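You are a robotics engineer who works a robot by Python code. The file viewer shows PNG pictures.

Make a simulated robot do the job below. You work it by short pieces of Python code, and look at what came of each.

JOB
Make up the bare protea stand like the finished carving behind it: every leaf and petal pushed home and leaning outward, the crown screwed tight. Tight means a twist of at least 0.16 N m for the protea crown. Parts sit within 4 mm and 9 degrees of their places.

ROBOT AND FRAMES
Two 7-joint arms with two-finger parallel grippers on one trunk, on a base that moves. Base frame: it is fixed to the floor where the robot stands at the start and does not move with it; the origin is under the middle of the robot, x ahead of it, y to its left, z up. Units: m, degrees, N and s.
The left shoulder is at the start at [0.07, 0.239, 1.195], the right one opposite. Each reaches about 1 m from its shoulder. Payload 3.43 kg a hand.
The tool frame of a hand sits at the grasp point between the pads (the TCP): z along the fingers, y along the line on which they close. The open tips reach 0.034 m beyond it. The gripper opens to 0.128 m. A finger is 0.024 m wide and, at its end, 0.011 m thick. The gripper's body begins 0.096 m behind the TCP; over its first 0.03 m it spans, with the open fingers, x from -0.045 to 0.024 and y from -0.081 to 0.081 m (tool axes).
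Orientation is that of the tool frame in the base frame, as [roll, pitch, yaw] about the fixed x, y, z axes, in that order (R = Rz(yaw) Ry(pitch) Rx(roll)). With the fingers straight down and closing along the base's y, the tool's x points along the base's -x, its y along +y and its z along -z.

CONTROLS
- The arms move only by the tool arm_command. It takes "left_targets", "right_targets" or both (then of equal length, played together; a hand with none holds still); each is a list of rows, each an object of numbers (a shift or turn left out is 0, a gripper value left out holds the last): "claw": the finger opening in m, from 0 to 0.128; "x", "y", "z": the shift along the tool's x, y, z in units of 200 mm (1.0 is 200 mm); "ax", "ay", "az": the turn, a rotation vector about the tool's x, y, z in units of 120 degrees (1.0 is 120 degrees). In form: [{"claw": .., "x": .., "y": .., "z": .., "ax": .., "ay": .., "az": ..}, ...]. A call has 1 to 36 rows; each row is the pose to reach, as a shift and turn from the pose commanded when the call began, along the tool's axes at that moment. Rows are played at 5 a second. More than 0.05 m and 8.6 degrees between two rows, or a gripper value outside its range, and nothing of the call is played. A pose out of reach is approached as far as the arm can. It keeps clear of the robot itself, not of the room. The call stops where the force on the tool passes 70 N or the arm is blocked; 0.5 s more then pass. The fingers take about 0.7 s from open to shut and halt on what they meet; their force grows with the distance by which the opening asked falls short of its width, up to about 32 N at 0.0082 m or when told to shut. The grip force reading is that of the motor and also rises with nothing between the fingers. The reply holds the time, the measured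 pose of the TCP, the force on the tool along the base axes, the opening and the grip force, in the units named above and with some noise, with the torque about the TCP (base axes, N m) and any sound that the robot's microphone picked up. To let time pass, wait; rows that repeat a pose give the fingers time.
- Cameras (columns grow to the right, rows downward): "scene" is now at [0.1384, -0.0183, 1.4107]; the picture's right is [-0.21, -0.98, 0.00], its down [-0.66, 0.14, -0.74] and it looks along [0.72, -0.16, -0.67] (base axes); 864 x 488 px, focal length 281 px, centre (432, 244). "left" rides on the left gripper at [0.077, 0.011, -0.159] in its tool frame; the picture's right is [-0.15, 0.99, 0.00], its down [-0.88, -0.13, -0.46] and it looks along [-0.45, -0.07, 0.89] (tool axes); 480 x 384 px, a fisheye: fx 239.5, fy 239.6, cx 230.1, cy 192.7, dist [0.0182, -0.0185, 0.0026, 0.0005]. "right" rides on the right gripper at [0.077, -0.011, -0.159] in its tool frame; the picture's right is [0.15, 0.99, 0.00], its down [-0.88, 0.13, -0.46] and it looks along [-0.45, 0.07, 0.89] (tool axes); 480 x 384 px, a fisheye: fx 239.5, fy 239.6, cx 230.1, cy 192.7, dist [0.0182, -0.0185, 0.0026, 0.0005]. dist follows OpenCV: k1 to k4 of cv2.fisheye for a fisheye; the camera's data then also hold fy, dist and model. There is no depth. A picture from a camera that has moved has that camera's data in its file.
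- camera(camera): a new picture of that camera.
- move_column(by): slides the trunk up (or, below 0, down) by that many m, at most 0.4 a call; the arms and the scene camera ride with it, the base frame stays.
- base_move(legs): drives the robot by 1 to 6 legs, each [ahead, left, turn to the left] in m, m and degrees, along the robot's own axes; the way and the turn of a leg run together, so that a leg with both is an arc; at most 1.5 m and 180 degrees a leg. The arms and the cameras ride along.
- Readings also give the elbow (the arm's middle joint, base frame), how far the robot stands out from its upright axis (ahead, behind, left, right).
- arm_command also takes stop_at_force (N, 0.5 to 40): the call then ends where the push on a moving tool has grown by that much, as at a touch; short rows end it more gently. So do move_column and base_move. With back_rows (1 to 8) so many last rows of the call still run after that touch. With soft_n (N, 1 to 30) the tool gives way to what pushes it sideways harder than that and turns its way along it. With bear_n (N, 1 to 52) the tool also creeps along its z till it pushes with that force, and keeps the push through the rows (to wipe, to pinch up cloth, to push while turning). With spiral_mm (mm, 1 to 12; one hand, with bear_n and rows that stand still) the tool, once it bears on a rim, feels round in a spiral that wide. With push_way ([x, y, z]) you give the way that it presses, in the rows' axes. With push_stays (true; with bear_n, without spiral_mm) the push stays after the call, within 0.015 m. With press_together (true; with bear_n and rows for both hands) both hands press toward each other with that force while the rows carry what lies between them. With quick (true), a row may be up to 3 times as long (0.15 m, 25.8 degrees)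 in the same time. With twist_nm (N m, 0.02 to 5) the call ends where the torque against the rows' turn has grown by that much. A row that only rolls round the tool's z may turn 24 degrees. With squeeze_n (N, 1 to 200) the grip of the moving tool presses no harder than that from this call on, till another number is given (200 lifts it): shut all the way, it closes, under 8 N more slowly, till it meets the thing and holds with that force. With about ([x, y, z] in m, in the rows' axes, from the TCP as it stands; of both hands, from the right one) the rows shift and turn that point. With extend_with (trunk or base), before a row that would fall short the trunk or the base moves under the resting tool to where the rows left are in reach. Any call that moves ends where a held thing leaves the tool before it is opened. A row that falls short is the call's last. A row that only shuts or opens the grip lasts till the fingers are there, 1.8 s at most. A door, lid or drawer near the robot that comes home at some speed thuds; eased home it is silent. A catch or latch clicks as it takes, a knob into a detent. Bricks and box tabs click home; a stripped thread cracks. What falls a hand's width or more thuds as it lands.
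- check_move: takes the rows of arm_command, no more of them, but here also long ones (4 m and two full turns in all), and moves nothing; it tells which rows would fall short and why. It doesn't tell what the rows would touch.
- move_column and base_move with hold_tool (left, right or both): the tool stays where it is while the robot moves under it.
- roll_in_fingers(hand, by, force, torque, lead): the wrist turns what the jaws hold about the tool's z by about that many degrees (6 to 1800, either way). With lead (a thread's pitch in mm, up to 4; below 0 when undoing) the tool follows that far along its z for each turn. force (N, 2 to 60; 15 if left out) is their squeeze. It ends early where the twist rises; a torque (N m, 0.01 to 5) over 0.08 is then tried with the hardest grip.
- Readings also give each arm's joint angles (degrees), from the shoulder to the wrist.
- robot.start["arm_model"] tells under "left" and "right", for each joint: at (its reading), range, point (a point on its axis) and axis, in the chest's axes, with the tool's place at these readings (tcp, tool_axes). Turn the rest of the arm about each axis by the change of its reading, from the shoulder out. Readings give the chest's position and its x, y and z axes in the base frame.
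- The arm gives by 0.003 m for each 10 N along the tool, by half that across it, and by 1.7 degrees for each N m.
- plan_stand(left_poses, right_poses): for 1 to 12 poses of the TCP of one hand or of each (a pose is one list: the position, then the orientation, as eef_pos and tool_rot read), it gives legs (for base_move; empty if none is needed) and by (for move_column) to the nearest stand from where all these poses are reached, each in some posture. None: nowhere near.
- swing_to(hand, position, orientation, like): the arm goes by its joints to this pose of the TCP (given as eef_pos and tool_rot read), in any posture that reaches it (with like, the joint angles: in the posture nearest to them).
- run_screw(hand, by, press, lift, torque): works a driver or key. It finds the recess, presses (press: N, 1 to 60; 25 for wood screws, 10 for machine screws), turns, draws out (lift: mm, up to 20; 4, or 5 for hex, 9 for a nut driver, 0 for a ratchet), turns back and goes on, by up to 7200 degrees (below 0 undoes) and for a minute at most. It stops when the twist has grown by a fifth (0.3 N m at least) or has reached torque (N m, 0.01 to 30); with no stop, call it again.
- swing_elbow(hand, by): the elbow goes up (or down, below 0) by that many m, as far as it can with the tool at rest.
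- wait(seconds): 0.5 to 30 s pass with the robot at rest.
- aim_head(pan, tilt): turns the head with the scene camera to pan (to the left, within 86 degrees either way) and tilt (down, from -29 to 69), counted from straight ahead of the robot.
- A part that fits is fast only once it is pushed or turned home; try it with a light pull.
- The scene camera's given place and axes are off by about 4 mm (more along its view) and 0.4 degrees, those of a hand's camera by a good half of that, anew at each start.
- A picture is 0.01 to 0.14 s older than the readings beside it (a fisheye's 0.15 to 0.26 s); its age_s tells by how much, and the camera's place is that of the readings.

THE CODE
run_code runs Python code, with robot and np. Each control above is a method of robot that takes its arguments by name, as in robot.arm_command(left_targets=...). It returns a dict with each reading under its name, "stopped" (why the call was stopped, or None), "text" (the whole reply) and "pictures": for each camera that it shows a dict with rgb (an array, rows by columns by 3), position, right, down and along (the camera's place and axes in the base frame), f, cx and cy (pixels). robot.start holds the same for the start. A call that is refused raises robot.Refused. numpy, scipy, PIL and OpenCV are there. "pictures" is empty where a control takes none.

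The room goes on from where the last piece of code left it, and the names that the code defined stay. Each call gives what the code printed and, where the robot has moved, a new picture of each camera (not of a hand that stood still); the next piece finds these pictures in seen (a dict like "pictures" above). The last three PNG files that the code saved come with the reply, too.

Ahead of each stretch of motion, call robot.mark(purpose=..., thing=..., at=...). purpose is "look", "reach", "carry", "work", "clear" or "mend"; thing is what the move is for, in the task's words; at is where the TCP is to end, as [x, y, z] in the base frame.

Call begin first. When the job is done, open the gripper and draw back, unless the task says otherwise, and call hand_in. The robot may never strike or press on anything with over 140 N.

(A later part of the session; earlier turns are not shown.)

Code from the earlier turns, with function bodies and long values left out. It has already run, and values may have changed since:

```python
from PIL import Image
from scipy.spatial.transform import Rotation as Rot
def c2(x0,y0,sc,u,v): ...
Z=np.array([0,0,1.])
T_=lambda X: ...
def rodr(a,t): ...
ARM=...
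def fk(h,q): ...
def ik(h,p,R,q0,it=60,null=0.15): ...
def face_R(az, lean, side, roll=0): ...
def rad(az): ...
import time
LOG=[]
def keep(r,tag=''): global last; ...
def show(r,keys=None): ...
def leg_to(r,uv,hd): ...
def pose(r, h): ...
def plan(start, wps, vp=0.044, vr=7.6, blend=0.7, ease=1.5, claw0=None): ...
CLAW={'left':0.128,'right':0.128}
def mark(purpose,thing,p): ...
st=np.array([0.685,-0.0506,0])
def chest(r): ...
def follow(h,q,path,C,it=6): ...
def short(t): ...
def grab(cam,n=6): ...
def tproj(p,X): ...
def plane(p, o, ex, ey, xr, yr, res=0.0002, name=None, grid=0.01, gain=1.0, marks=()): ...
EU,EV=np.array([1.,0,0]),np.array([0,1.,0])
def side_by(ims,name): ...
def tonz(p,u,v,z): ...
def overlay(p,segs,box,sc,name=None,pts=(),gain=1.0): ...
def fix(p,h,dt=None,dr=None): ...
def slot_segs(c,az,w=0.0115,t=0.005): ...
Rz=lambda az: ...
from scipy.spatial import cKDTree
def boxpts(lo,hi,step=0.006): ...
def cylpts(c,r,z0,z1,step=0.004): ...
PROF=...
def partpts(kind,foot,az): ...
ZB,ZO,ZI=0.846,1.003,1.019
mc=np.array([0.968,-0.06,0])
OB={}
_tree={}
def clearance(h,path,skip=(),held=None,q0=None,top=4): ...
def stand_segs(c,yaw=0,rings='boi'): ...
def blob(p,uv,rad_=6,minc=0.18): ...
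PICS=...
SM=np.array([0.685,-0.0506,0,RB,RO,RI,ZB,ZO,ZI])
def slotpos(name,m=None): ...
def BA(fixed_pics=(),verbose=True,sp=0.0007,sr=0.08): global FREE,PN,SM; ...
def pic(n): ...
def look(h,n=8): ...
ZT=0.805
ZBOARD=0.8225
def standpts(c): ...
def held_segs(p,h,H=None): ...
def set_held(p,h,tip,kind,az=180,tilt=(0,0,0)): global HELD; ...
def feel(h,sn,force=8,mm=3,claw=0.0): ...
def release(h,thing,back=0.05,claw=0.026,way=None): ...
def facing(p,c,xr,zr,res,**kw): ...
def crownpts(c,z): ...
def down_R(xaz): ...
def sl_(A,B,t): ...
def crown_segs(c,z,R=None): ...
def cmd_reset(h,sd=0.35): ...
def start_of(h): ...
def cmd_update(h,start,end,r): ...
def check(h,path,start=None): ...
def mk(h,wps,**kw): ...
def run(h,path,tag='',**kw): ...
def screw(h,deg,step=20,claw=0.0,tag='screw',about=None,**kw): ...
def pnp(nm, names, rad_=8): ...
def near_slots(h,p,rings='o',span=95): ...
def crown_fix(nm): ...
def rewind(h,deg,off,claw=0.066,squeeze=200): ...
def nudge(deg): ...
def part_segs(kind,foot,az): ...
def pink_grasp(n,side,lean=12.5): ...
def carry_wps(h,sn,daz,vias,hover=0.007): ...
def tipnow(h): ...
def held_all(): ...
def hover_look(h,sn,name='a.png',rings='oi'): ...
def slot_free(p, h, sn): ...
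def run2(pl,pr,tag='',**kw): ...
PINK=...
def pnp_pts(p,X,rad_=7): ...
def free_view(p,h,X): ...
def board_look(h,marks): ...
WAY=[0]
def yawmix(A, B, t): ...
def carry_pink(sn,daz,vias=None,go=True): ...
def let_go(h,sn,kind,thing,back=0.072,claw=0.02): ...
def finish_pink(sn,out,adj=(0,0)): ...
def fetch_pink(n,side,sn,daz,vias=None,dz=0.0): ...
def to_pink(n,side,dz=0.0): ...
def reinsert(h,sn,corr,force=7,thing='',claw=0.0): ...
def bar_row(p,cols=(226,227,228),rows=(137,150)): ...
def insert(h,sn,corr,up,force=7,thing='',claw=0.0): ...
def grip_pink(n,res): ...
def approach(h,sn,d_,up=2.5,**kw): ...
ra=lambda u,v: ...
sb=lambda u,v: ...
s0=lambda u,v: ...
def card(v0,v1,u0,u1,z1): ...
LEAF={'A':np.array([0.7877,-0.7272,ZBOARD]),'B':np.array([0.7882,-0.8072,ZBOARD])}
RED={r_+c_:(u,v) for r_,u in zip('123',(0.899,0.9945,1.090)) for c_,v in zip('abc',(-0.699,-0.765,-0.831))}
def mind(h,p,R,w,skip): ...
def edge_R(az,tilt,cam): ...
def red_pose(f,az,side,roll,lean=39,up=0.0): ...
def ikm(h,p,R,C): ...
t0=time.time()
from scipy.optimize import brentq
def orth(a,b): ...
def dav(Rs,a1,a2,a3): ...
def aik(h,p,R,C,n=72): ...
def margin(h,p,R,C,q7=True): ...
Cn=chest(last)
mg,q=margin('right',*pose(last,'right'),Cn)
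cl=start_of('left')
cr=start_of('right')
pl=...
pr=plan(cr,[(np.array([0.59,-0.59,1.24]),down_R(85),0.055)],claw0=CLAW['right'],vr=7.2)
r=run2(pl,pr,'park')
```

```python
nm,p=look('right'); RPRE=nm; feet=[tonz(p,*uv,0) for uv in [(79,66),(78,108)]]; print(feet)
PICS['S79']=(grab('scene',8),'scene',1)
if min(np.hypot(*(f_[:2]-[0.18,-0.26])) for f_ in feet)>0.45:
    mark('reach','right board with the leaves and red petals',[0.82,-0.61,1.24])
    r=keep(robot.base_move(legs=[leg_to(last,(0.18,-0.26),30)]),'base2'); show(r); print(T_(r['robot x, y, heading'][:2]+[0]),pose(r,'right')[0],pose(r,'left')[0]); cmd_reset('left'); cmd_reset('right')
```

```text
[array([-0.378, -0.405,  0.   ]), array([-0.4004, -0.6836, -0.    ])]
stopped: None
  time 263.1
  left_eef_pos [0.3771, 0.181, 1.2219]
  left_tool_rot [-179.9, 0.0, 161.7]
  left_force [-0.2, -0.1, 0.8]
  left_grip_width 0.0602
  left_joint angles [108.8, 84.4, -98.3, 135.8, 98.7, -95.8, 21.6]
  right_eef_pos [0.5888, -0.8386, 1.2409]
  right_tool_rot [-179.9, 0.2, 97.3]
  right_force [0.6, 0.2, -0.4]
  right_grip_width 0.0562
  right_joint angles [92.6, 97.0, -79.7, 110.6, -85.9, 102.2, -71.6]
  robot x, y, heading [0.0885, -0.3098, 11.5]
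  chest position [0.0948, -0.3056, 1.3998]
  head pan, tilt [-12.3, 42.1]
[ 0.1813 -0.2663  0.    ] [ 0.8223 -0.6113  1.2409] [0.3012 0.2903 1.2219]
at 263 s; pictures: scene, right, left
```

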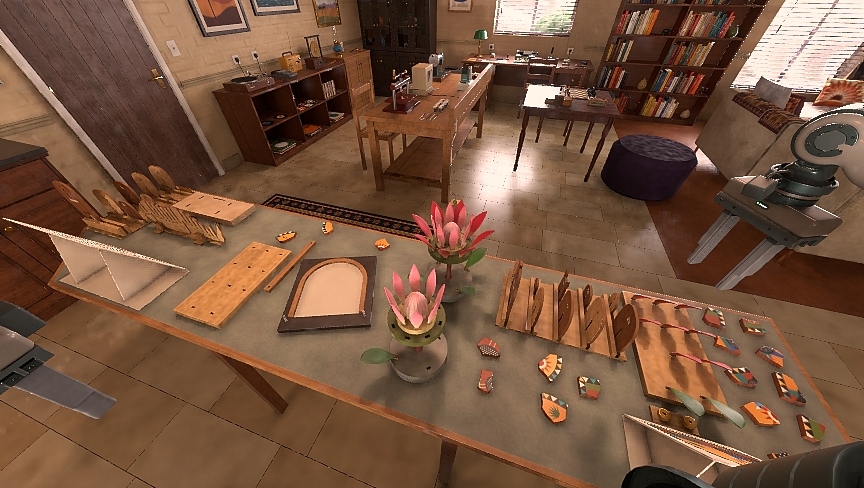

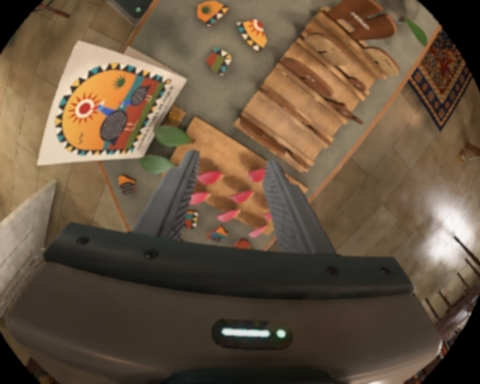

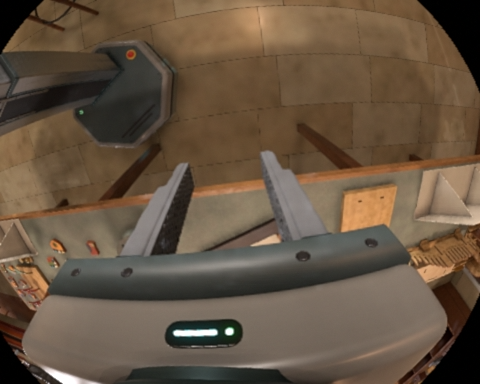

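```python
PICS['S80']=(grab('scene',8),'scene',2); SS2=fix(PICS['S80'][0],'scene'); nm,RP=look('right',10); PICS[nm]=(PICS[nm][0],'right',2); RPOST=nm
SA=fix(PICS['S79'][0],'scene')
for tag,p in (('before',SA),('after',SS2)):
    o=[]
    for n,X in [(x,slotpos(x)) for x in ('b225','o180','o225','o270','o135')]+[(k_,np.r_[v[:2],ZBOARD]) for k_,v in list(PINK.items())+[('ls1',FREE['ls1'])]]+[('ruler',FREE['ruler'])]:
        uv=tproj(p,X); q=blob(p,uv,4)
        if q is not None: o.append('%s %s'%(n,np.round(q-uv,1)))
    print(tag,'; '.join(o))
segs=sum([part_segs('red',(*RED[n],0.825),180) for n in RED]+[part_segs('leaf',LEAF[n]+[0,0,0.002],180) for n in 'AB'],[])
cs=[[(0.692,-0.608,0.808),(0.54,-0.608,1.064),(0.54,-0.853,1.064),(0.692,-0.853,0.808),(0.692,-0.608,0.808)]]
overlay(SS2,segs+cs,(600,270,780,460),6,'a.png'); overlay(RP,segs+cs,(120,90,300,250),6,'b.png'); overlay(SS2,stand_segs(st,SM[2],'bo'),(350,250,640,400),4.5,'c.png')
```

```text
before b225 [0.  0.2]; o180 [ 0.1 -2.7]; o225 [-0.   0.2]; o270 [0.1 0.4]; o135 [ 1.1 -1.8]; 1a [ 0.7 -0.7]; 1b [ 1.  -0.7]; 2a [ 0.3 -0.5]; 2b [ 0.6 -0.5]; 2c [ 0.6 -0.3]; 3a [-0.3 -0.2]; 3b [ 0.7 -0.4]; 3c [ 0.5 -0.3]; ruler [-0.5  0.2]
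after b225 [ 0.3 -0.3]; o180 [ 0.7 -0.3]; o225 [ 0.5 -0.4]; o270 [ 0.5 -0.2]; o135 [ 0.6 -0.1]; 1a [ 1.2 -0.3]; 1b [ 1.2 -0.2]; 2a [ 0.6 -0.3]; 2b [ 0.8 -0.3]; 2c [ 0.5 -0.1]; 3a [ 0.6 -0.1]; 3b [ 0.6 -0.3]; 3c [ 0.5 -0.2]; ls1 [ 1.3 -0.4]; ruler [ 0.2 -0.1]
at 263 s; pictures: a.png, b.png, c.png
```

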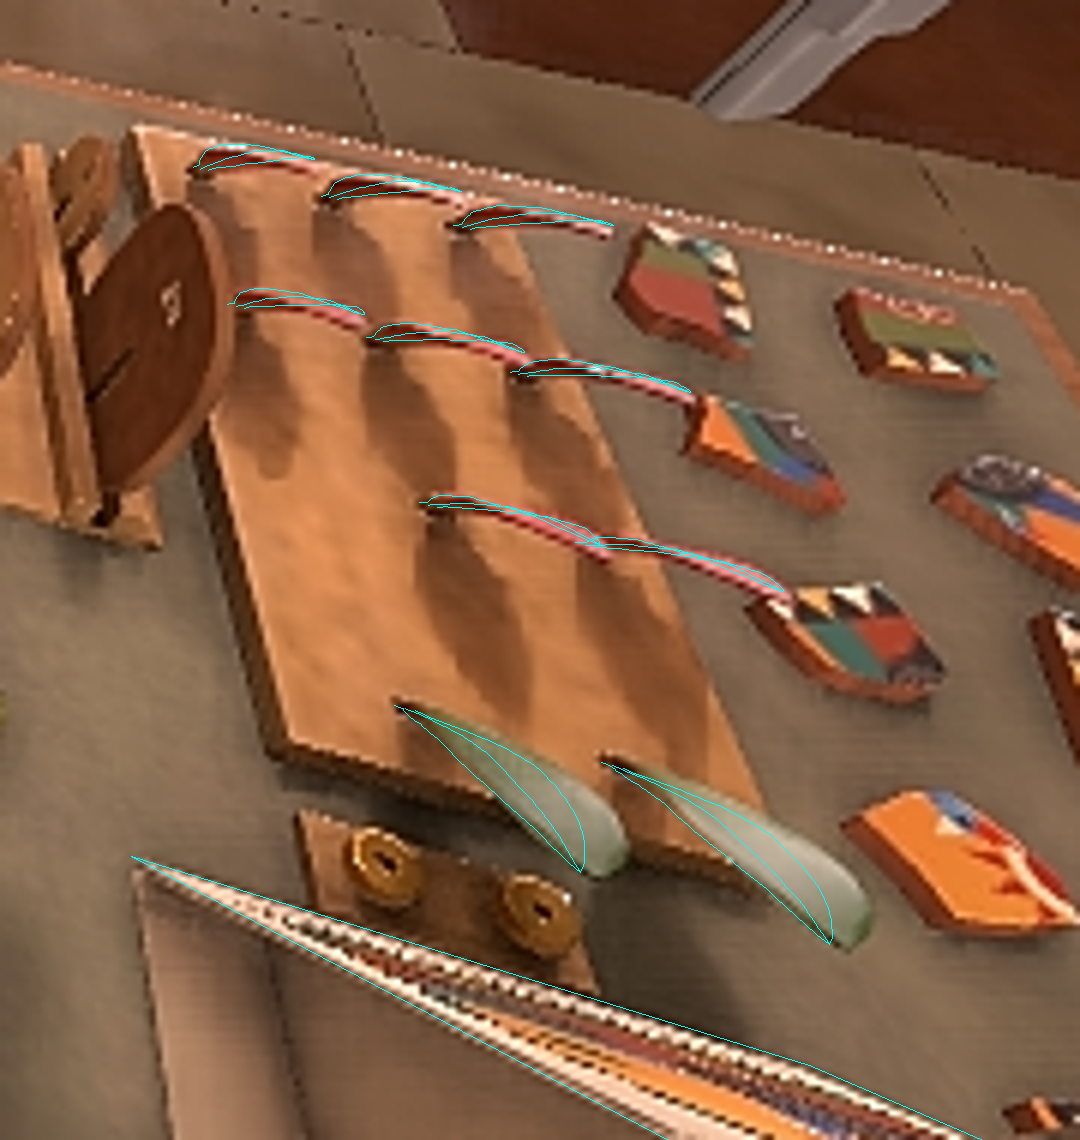

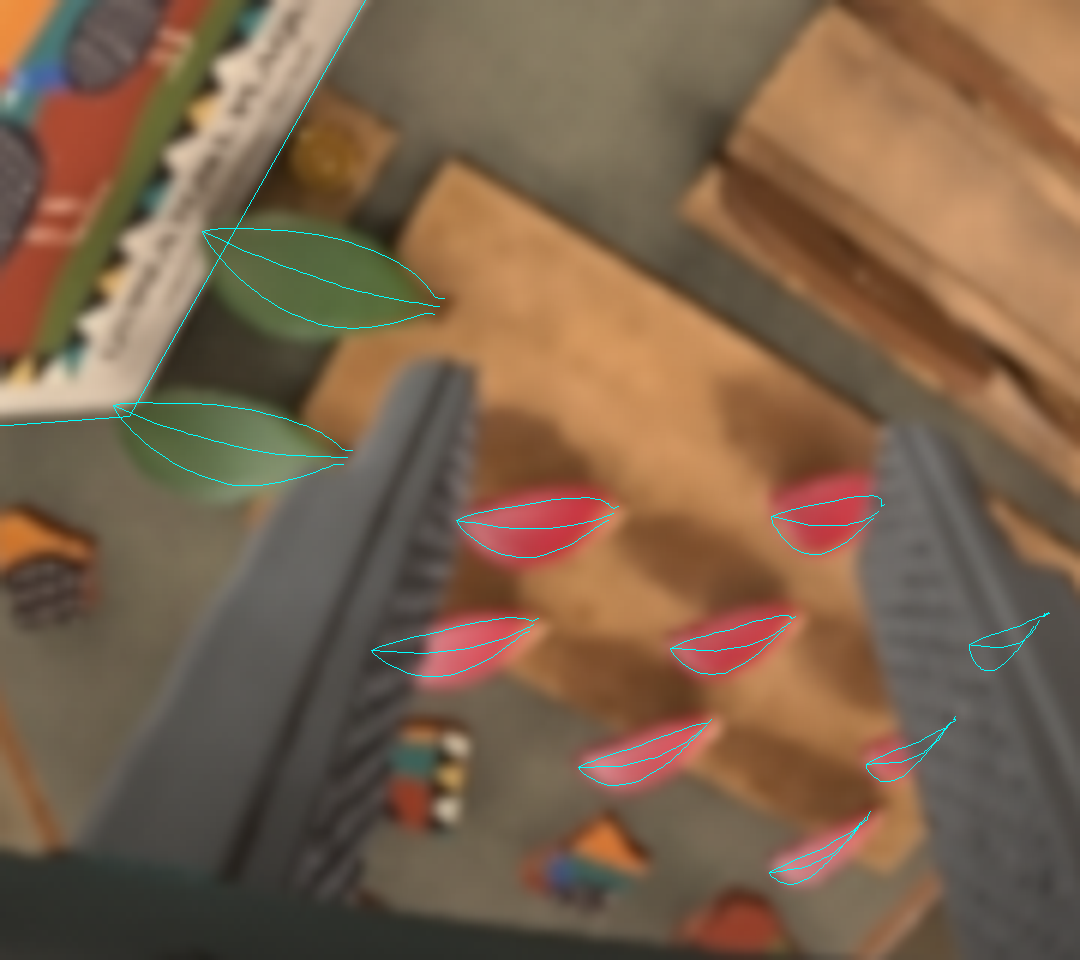

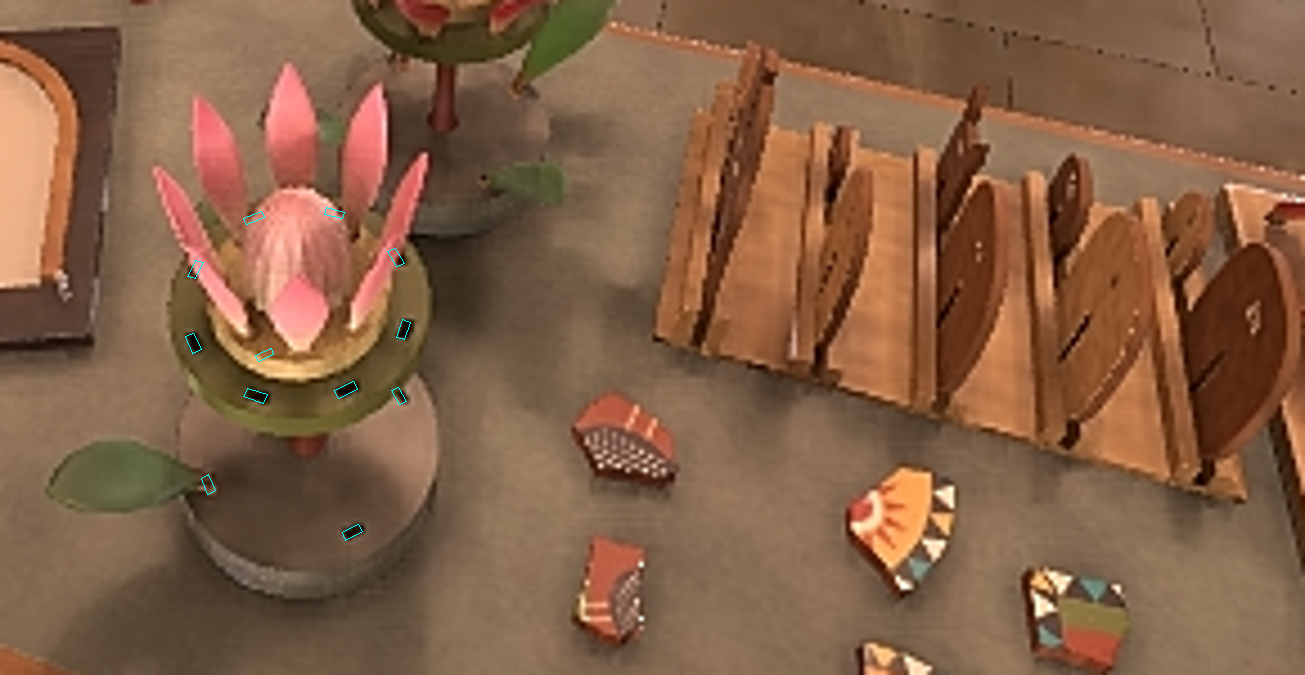

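```python
sc=lambda u,v:(SS2,*c2(350,250,4.5,u,v))
print('rack corner',tonz(*sc(657,337),0.81),'disc1 foot',tonz(*sc(703,340),0.815),'disc5 foot',tonz(*sc(1203,480),0.815),tonz(*sc(1245,497),0.81))
side_by([plane(SA,(0,v,0),EU,Z,(0.78,1.08),(0.8,1.04),0.0005,None,grid=0.02) for v in (-0.287,-0.617)],'a.png')
side_by([plane(RP,LEAF['A']+[-0.05,0,0.053],EV,np.array([-np.sin(1),0,np.cos(1)]),(-0.04,0.04),(-0.08,0.06),0.0002,None,gain=1.3),plane(RP,np.r_[RED['1b'],ZBOARD]+[-0.033,0,0.06],EV,np.array([-np.sin(.65),0,np.cos(.65)]),(-0.04,0.04),(-0.08,0.06),0.0002,None,gain=1.3)],'b.png')
```

```text
rack corner [ 0.8488 -0.2604  0.81  ] disc1 foot [ 0.8531 -0.2919  0.815 ] disc5 foot [ 0.8487 -0.617   0.815 ] [ 0.8478 -0.6439  0.81  ]
at 263 s; pictures: a.png, b.png
```

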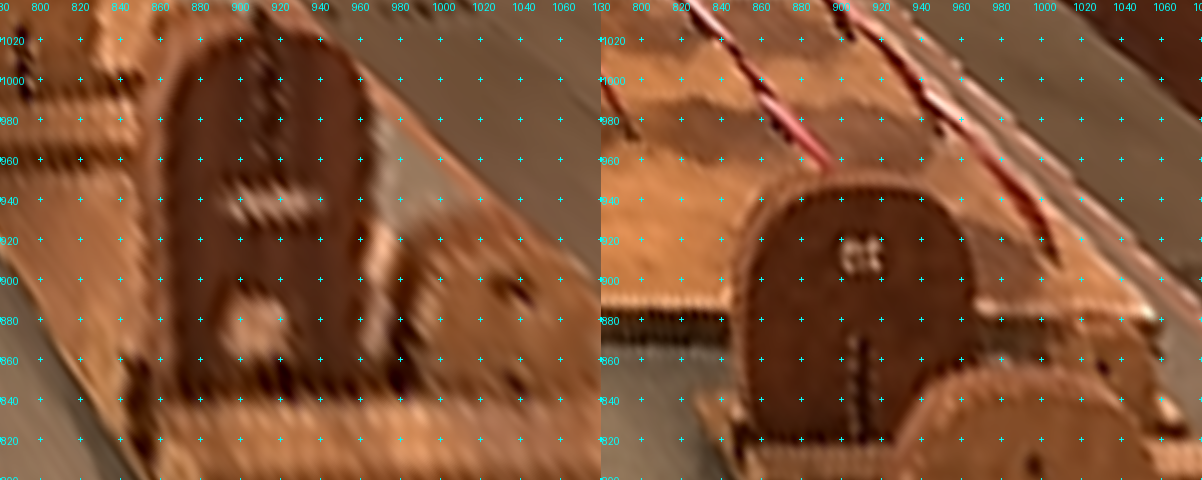

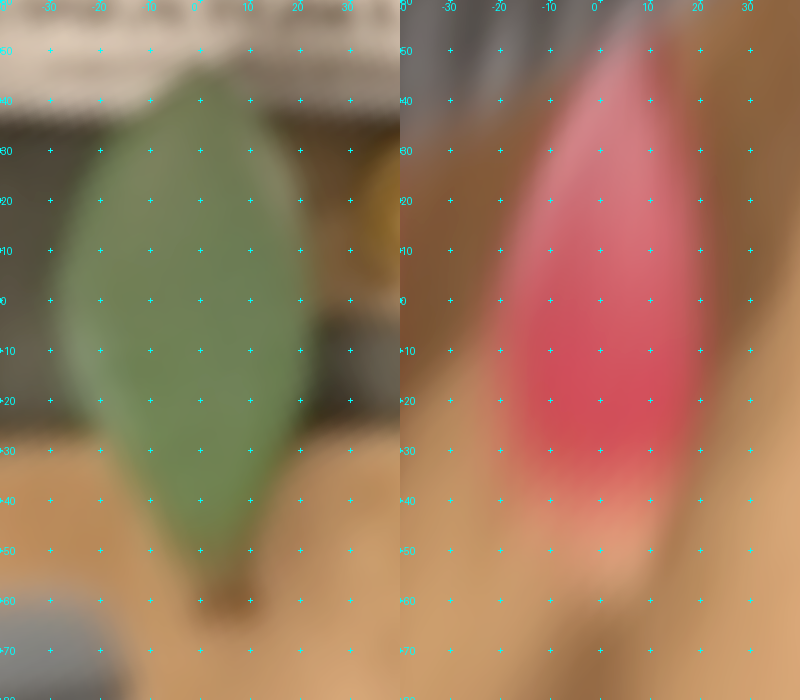

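```python
PROF['leaf']=(PROF['leaf'][0],0.05); PROF['red']=(np.array([[0,0],[.009,.022],[.02,.042],[.033,.060],[.05,.077],[.07,.092]]),0.04)
OB['rack']=np.vstack([boxpts((0.845,-0.32,ZT),(1.06,-0.26,1.035),0.006),boxpts((0.845,-0.60,ZT),(1.06,-0.32,1.0),0.006),boxpts((0.845,-0.625,ZT),(1.06,-0.60,0.955),0.006),boxpts((0.845,-0.645,ZT),(1.06,-0.26,0.825),0.006)])
for n,X in LEAF.items(): OB['leaf'+n]=partpts('leaf',X+[0,0,0.002],180)
for n,(u,v) in RED.items(): OB['r'+n]=partpts('red',(u,v,0.825),180)
for a in (45,135): OB['b%d'%a]=partpts('leaf',slotpos('b%d'%a)+[0,0,0.002],a)
OB['model']=np.vstack([standpts(mc),crownpts(mc,ZI)]+[partpts('leaf',mc+rad(a)*0.068+[0,0,ZB],a) for a in (45,135,225,315)]+[partpts('red',mc+rad(a)*0.062+[0,0,ZO],a) for a in range(0,360,45)]+[partpts('pink',mc+rad(a)*0.0417+[0,0,ZI],a) for a in np.arange(22.5,360,45)])
def boxsegs(lo,hi,P_,R_t):
    c=np.array([[x,y,z] for x in (lo[0],hi[0]) for y in (lo[1],hi[1]) for z in (lo[2],hi[2])])@R_t.T+P_
    return [[c[i],c[j]] for i in range(8) for j in range(i+1,8) if bin(i^j).count('1')==1]
P_,R_t=pose(last,'right'); W=P_-R_t[:,2]*0.236; E=T_(last['right_elbow']); print(W,E)
def ball(c,r_,p):
    d_=c-T_(p['position']); d_/=np.linalg.norm(d_); a_=np.cross(d_,Z); a_/=np.linalg.norm(a_); b_=np.cross(d_,a_); t=np.linspace(0,2*np.pi,30)[:,None]; return c+r_*(a_*np.cos(t)+b_*np.sin(t))
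sg=boxsegs((.05,-.038,-.205),(.112,.012,-.148),P_,R_t)+boxsegs((-.045,-.081,-.126),(.024,.081,-.096),P_,R_t)+[ball(W+(E-W)*t,0.06,SS2) for t in (0,0.15)]
overlay(SS2,sg,(660,90,864,310),4.5,'a.png',gain=1.3)
```

```text
[ 0.8224 -0.6104  1.4769] [ 0.5613 -0.8171  1.4038]
at 263 s; pictures: a.png
```

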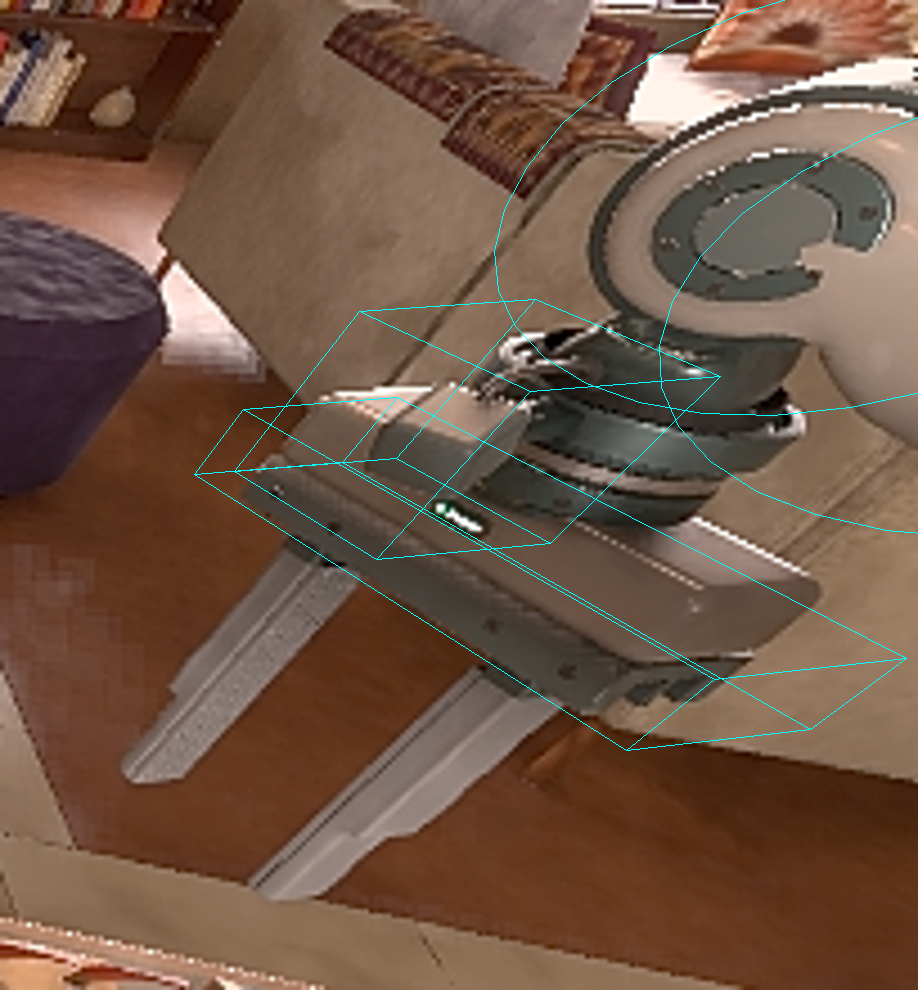

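```python
def arm_clear(h,path,q0=None):
    C=chest(last); q=np.array(last[h+'_joint angles']) if q0 is None else q0; qs,e,mg=follow(h,q,path,C); best=(9,)
    for i,q in enumerate(qs):
        Ps=fk(h,q)[2]@C[1].T+C[0]; X=Ps[5]+(Ps[3]-Ps[5])*np.linspace(0,1,15)[:,None]; rr=np.linspace(0.05,0.07,15)
        for n in OB:
            if n not in _tree or _tree[n][0] is not OB[n]: _tree[n]=(OB[n],cKDTree(OB[n]))
            d_=(_tree[n][1].query(X,distance_upper_bound=0.2)[0]-rr).min()
            if d_<best[0]: best=(d_,n,i+1)
    return 'forearm %s %.0f@%d ikerr %.3f elbow %s'%(best[1] if len(best)>1 else '-',best[0]*1000,best[-1],e,np.round(Ps[3],2)),qs[-1]
TL=27
def leaf_edge(f,az): R=edge_R(az,TL,-1); return np.array(f)+rad(az)*0.051+[0,0,0.057]-R[:,2]*0.012,R
for f,az,sk in [(LEAF['A'],180,'leafA'),(LEAF['B'],180,'leafB'),(slotpos('b225'),225,''),(slotpos('b315'),315,'')]:
    p_,R=leaf_edge(f,az); print(az,clearance('right',[(p_,R,0.06),(p_+[0,0,0.028],R,0.06)],skip=[sk],top=4))
pg,Rg=leaf_edge(LEAF['A'],180); cur=start_of('right'); WAY[0]=0
wps=[(pg+[0.02,0.02,0.17],yawmix(cur[1],Rg,0.85),0.06),(pg+[0,0,0.075],Rg,0.062)]
path=mk('right',wps); full=path+plan(path[-1][:2],[(pg,Rg,0.062)],claw0=0.062)
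print(len(path),short(check('right',full)),clearance('right',full,top=5),arm_clear('right',full))
```

```text
180 leafB-finger 13@1 | knobs-finger 19@1 | cardR-wrist 35@1 | cardR-body 37@1
180 leafA-finger 12@1 | knobs-finger 19@1 | cardR-wrist 36@1 | cardR-body 37@1
225 i202.5-cam 29@2 | i247.5-cam 31@1 | stand-finger 48@1 | i157.5-cam 59@1
315 model-body 1@2 | model-wrist 14@2 | rack-body 18@1 | rack-wrist 21@1
18 OK leafA-finger 6@22 | leafB-finger 12@22 | knobs-finger 19@22 | cardR-wrist 35@22 | cardR-body 37@22 ('forearm cardR 44@21 ikerr 0.032 elbow [ 0.4  -0.86  1.32]', array([ 105.6399,  118.6416, -147.    ,  110.8861, -148.098 ,   33.0435,   58.7555]))
at 263 s; pictures: scene
```

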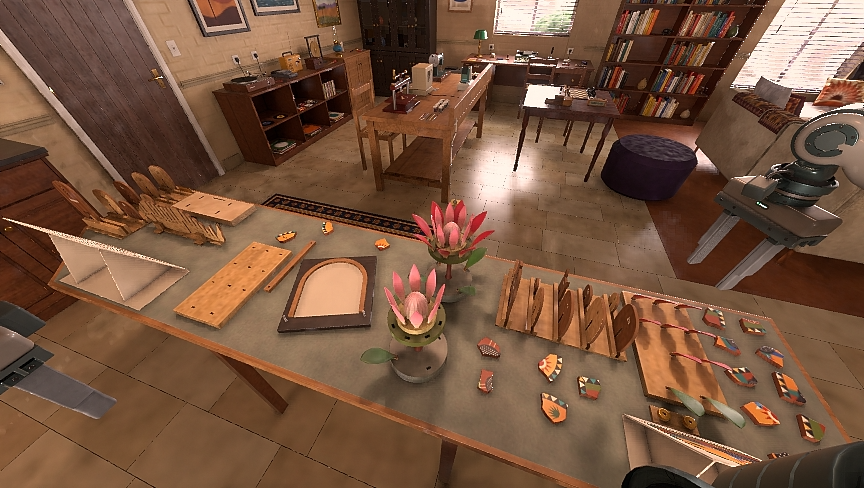

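```python
def logpose(tag_i,h): return pose(LOG[tag_i][1],h)
i78=[i for i,(t_,r_) in enumerate(LOG) if t_=='release i22.5'][0]
ims=[]
for n,i,h,box,sc_ in [('S7',6,'left',(270,295,390,385),4),('S78',i78,'left',(320,150,440,260),4),('S1',0,'left',(100,0,280,120),2.7)]:
    P_,R_t=logpose(i,h); p=fix(*PICS[n][:2]); ims.append(overlay(p,boxsegs((.062,-.005,-.195),(.103,.034,-.151),P_,R_t)+boxsegs((-.045,-.081,-.126),(.024,.081,-.096),P_,R_t)+boxsegs((-.047,-.081,-.17),(.032,.081,-.126),P_,R_t),box,sc_,gain=1.3))
side_by(ims,'a.png')
def handpts(h,w):
    sy=0.0145 if h=='left' else -0.0135; o={}
    o['finger']=np.vstack([boxpts((-.012,w/2,0.0),(.012,w/2+.011,.034),.003),boxpts((-.012,-w/2-.011,0.0),(.012,-w/2,.034),.003),boxpts((-.012,w/2,-.096),(.012,w/2+.018,0.0),.004),boxpts((-.012,-w/2-.018,-.096),(.012,-w/2,0.0),.004)])
    o['body']=np.vstack([boxpts((-.045,-.081,-.126),(.024,.081,-.096),.008),boxpts((-.047,-.081,-.16),(.032,.081,-.126),.01)])
    o['cam']=np.vstack([boxpts((.062,sy-.02,-.195),(.103,sy+.02,-.151),.008),boxpts((.04,sy-.01,-.225),(.095,sy+.01,-.19),.008)])
    o['wrist']=cylpts((0,0),0.048,-0.29,-0.16,0.012)
    return o
for TL in (16,19,22,24):
    p_,R=leaf_edge(slotpos('b315'),315); print(TL,clearance('right',[(p_,R,0.06),(p_+[0,0,0.026],R,0.06)],top=5))
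```

```text
16 model-body 2@2 | i292.5-cam 3@2 | i337.5-cam 7@1 | model-wrist 23@1 | i247.5-cam 34@1
19 model-body 3@2 | i292.5-cam 12@2 | i337.5-cam 15@1 | model-wrist 20@1 | rack-body 43@1
22 model-body 3@2 | model-wrist 17@1 | i292.5-cam 22@2 | i337.5-cam 25@1 | rack-body 34@1
24 model-body 3@2 | model-wrist 17@1 | i292.5-cam 29@2 | rack-body 29@1 | i337.5-cam 31@1
at 263 s; pictures: a.png
```

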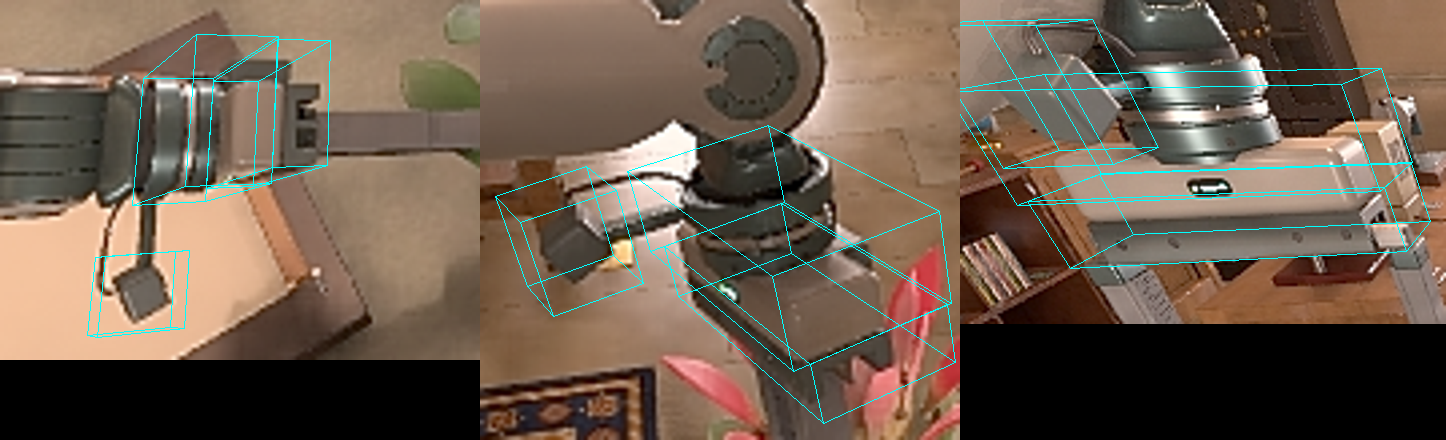

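```python
def model_segs(mc,yaw=0): return sum([part_segs('red',mc+rad(a+yaw)*0.0627+[0,0,ZO+0.002],a+yaw) for a in (135,180,225,270)]+[part_segs('leaf',mc+rad(a+yaw)*0.068+[0,0,ZB+0.002],a+yaw) for a in (135,225)],[])
Lm=fix(*PICS['L69'][:2])
side_by([overlay(SA,model_segs(mc),(355,195,470,315),4),overlay(SS2,model_segs(mc),(400,190,505,310),4),overlay(Lm,model_segs(mc),(0,120,190,300),2.6)],'a.png')
def leaf_edge(f,az,tl=None,dx=0.0,dz=-0.012,cam=-1): R=edge_R(az,TL if tl is None else tl,cam); return np.array(f)+rad(az)*0.051+[0,0,0.057]+R[:,2]*dz+R[:,0]*dx,R
def mind2(p,R,sk=()): return min(mind('right',p+[0,0,z],R,0.06,sk) for z in (0,0.012,0.024))
for cam,tls in ((-1,(14,18,22,26,30)),(1,(8,11,14,17))):
    for tl in tls:
        print(cam,tl,[(dx,dz,'%.0f %s'%(lambda m:(m[0]*1000,m[1]))(mind2(*leaf_edge(slotpos('b315'),315,tl,dx*1e-3,dz*1e-3,cam)))) for dx,dz in [(0,-12),(0,2),(-cam*8,-12),(-cam*8,2),(-cam*14,2)]])
```

```text
-1 14 [(0, -12, '0 i292.5'), (0, 2, '0 i292.5'), (8, -12, '1 i292.5'), (8, 2, '1 i292.5'), (14, 2, '1 i292.5')]
-1 18 [(0, -12, '3 model'), (0, 2, '7 i292.5'), (8, -12, '3 i292.5'), (8, 2, '1 i292.5'), (14, 2, '0 i292.5')]
-1 22 [(0, -12, '4 model'), (0, 2, '12 model'), (8, -12, '3 model'), (8, 2, '10 i292.5'), (14, 2, '4 i292.5')]
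-1 26 [(0, -12, '3 model'), (0, 2, '12 model'), (8, -12, '3 model'), (8, 2, '12 model'), (14, 2, '13 model')]
-1 30 [(0, -12, '3 model'), (0, 2, '12 model'), (8, -12, '4 model'), (8, 2, '12 model'), (14, 2, '12 model')]
1 8 [(0, -12, '18 model'), (0, 2, '15 stand'), (-8, -12, '15 stand'), (-8, 2, '8 stand'), (-14, 2, '2 stand')]
1 11 [(0, -12, '10 model'), (0, 2, '13 model'), (-8, -12, '17 model'), (-8, 2, '13 stand'), (-14, 2, '7 stand')]
1 14 [(0, -12, '3 model'), (0, 2, '10 model'), (-8, -12, '10 model'), (-8, 2, '13 model'), (-14, 2, '13 stand')]
1 17 [(0, -12, '3 model'), (0, 2, '11 model'), (-8, -12, '2 model'), (-8, 2, '11 model'), (-14, 2, '13 model')]
at 263 s; pictures: a.png
```

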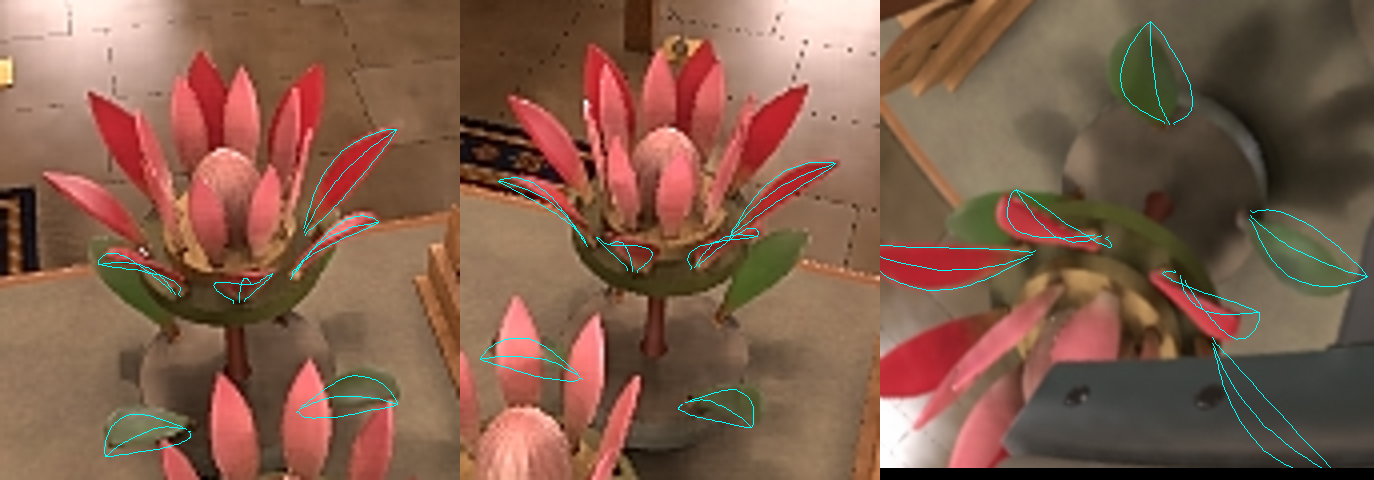

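```python
import inspect
ps=grab('scene',6)
Image.fromarray(ps['rgb']).resize((1728,976),Image.BICUBIC).save('a.png')
pr=grab('right',6); Image.fromarray(pr['rgb']).resize((960,768),Image.BICUBIC).save('b.png')
print(pose(last,'right'))
```

```text
(array([ 0.8223, -0.6113,  1.2409]), array([[-0.4321,  0.9018, -0.0001],
       [ 0.9018,  0.4321, -0.0039],
       [-0.0035, -0.0017, -1.    ]]))
at 263 s; pictures: a.png, b.png
```

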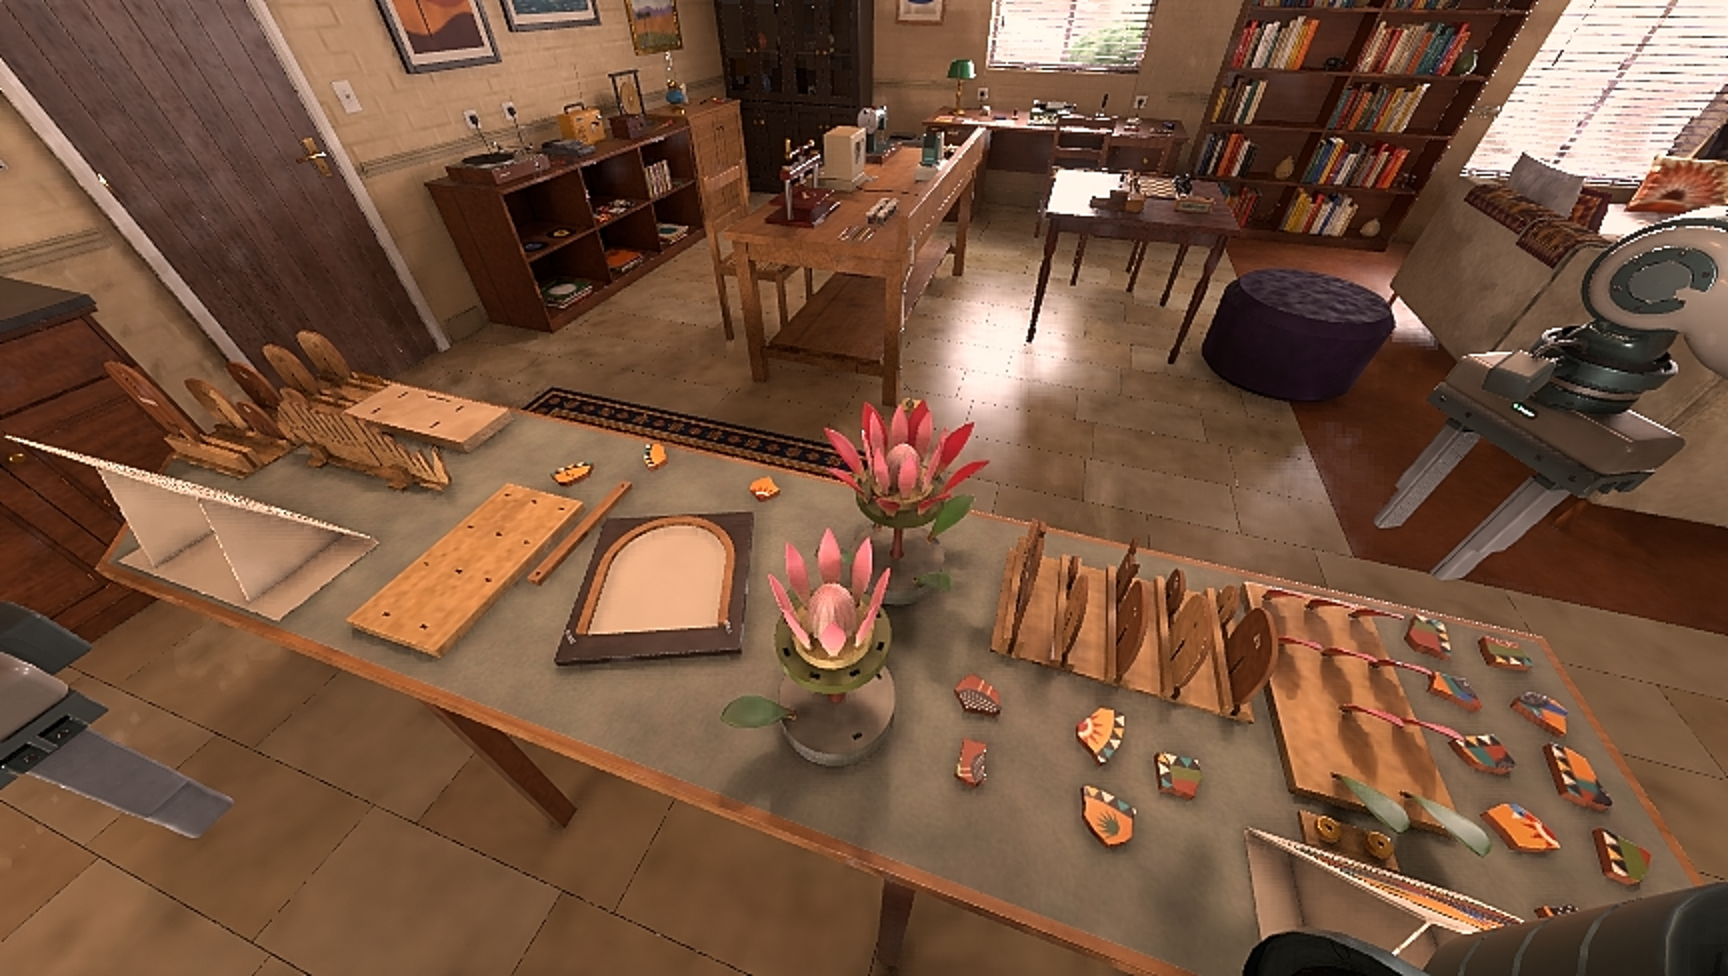

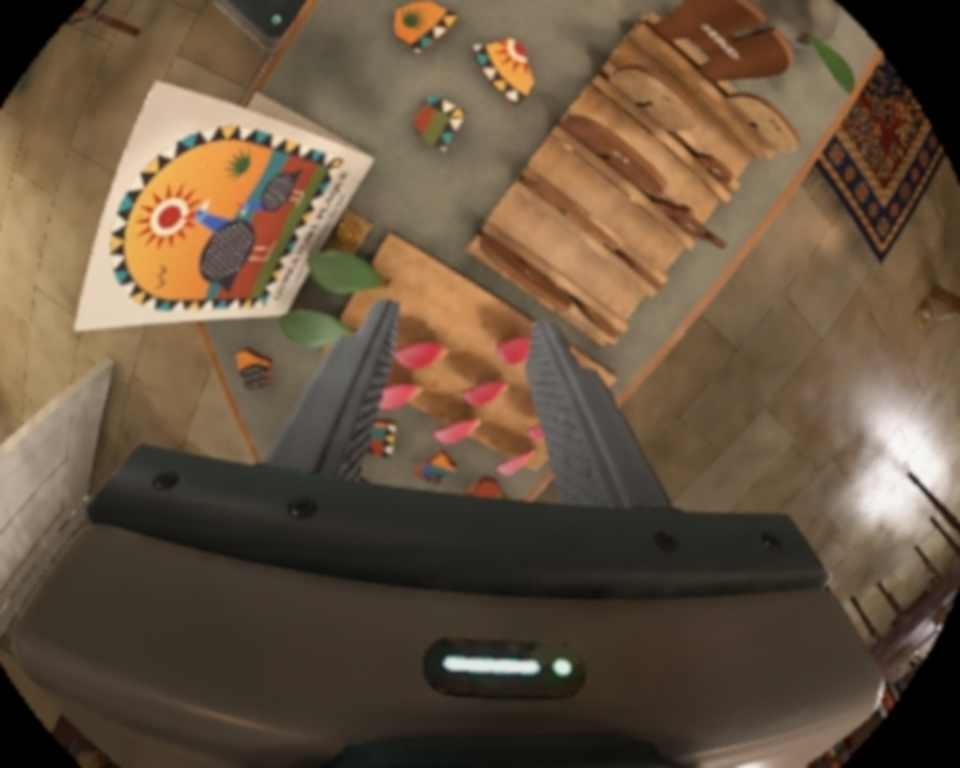

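```python
TL=26; h='right'
for dx in (0,0.004,0.008):
  for nm_,f,az,skip in [('A',LEAF['A'],180,('leafA',)),('B',LEAF['B'],180,('leafB','leafA')),('b315',slotpos('b315'),315+SM[2],()),('b225',slotpos('b225'),225+SM[2],())]:
    p_,R_=leaf_edge(f,az,26,dx,0.002)
    print(dx,nm_,np.round(p_,4),margin(h,p_,R_,chest(last))[0],clearance(h,[(p_,R_,0.062)],skip=skip),'|| lifted',clearance(h,[(p_+[0,0,0.024],R_,0.05)],skip=skip,top=2))
pg,Rg=leaf_edge(LEAF['A'],180,26,0.004,0.002)
cur=start_of(h); WAY[0]=0
path=mk(h,[(pg+[0.02,0.02,0.17],yawmix(cur[1],Rg,0.85),0.062),(pg+[0,0,0.075],Rg,0.062,0.7)])
print(len(path),check(h,path)); print(clearance(h,path)); print(arm_clear(h,path))
```

```text
0 A [ 0.7376 -0.7272  0.8777] 35 leafB-finger 7@1 | knobs-finger 8@1 | boardR-finger 24@1 | table-finger 31@1 || lifted leafB-finger 19@1 | knobs-finger 31@1
0 B [ 0.7381 -0.8072  0.8777] 46 knobs-finger 9@1 | boardR-finger 24@1 | table-finger 31@1 | cardR-body 38@1 || lifted knobs-finger 31@1 | boardR-finger 46@1
0 b315 [ 0.7666 -0.1364  0.8951] 55 model-wrist 18@1 | rack-wrist 26@1 | model-body 28@1 | rack-body 31@1 || lifted model-body 13@1 | model-wrist 19@1
0 b225 [ 0.5995 -0.1347  0.8951] 16 i202.5-cam 33@1 | i247.5-cam 33@1 | stand-finger 34@1 | table-finger 48@1 || lifted i202.5-cam 30@1 | i247.5-cam 31@1
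0.004 A [ 0.7412 -0.7272  0.8795] 35 leafB-finger 7@1 | knobs-finger 12@1 | boardR-finger 24@1 | table-finger 33@1 || lifted leafB-finger 19@1 | knobs-finger 34@1
0.004 B [ 0.7417 -0.8072  0.8795] 46 knobs-finger 12@1 | boardR-finger 24@1 | table-finger 33@1 | cardR-body 42@1 || lifted knobs-finger 34@1 | boardR-finger 47@1
0.004 b315 [ 0.7641 -0.1338  0.8969] 55 model-wrist 18@1 | model-body 28@1 | i292.5-cam 29@1 | i337.5-cam 29@1 || lifted model-body 13@1 | model-wrist 19@1
0.004 b225 [ 0.6021 -0.1322  0.8969] 16 i202.5-cam 29@1 | i247.5-cam 29@1 | stand-finger 34@1 | table-finger 50@1 || lifted i202.5-cam 26@1 | i247.5-cam 28@1
0.008 A [ 0.7448 -0.7272  0.8812] 35 leafB-finger 7@1 | knobs-finger 16@1 | boardR-finger 24@1 | table-finger 34@1 || lifted leafB-finger 19@1 | knobs-finger 36@1
0.008 B [ 0.7453 -0.8072  0.8812] 46 knobs-finger 16@1 | boardR-finger 24@1 | table-finger 34@1 | cardR-body 46@1 || lifted knobs-finger 37@1 | boardR-finger 48@1
0.008 b315 [ 0.7616 -0.1313  0.8986] 55 model-wrist 18@1 | i292.5-cam 25@1 | i337.5-cam 26@1 | model-body 28@1 || lifted model-body 13@1 | model-wrist 19@1
0.008 b225 [ 0.6046 -0.1297  0.8986] 17 i202.5-cam 25@1 | i247.5-cam 26@1 | stand-finger 34@1 | table-finger 52@1 || lifted i202.5-cam 22@1 | i247.5-cam 25@1
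19 every row is in reach
leafA-finger 41@19 | leafB-finger 43@19 | table-finger 108@19 | table-body 210@19
('forearm cardR 92@19 ikerr 0.000 elbow [ 0.43 -0.86  1.4 ]', array([  81.7979,  113.7557, -128.8203,  116.4601, -143.8709,   31.5138,   65.389 ]))
at 263 s; pictures: scene
```

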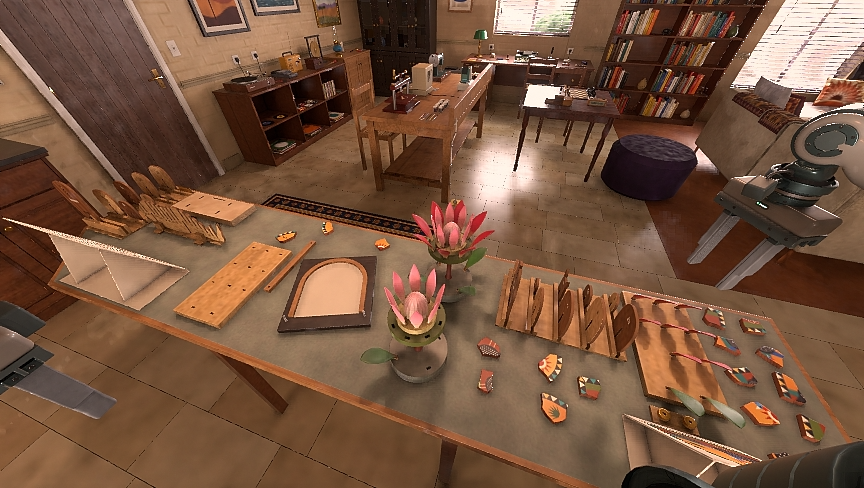

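```python
pg,Rg=leaf_edge(LEAF['A'],180,26,0.005,0.002)
cur=start_of(h); WAY[0]=0
path=mk(h,[(pg+[0.02,0.02,0.17],yawmix(cur[1],Rg,0.85),0.062),(pg+[0,0,0.055],Rg,0.062,0.7)])
print(len(path),check(h,path)); print(clearance(h,path)); print(arm_clear(h,path))
mark('reach','green leaf',pg)
r=run(h,path,'to leaf A')
nm,p=look(h)
segs=part_segs('leaf',LEAF['A']+[0,0,0.002],180)+part_segs('leaf',LEAF['B']+[0,0,0.002],180)+slot_segs(LEAF['A'],180)+slot_segs(LEAF['B'],180)
side_by([overlay(p,[],(120,60,360,260),3),overlay(p,segs,(120,60,360,260),3)],'a.png')
print(r['right_elbow'] if 'right_elbow' in r else [k for k in r])
```

```text
19 every row is in reach
leafA-finger 25@19 | leafB-finger 27@19 | r1b-finger 59@18 | table-finger 88@19
('forearm cardR 79@19 ikerr 0.000 elbow [ 0.44 -0.86  1.39]', array([  85.5843,  112.4254, -134.1614,  114.4092, -146.9697,   30.5597,   67.8311]))
to leaf A | stopped: None | t 267.6 | p [ 0.7424 -0.7273  0.9362] err mm [ 0.3 -0.1  1.3] deg 0.1 | F [-0.6  0.1  0.1] | w 0.0621 0.0 | q [107.1, 124.4, -138.5, 115.2, -134.3, 43.3, 42.3] 
[0.0787, -0.9268, 1.3093]
at 268 s; pictures: scene, right, a.png
```

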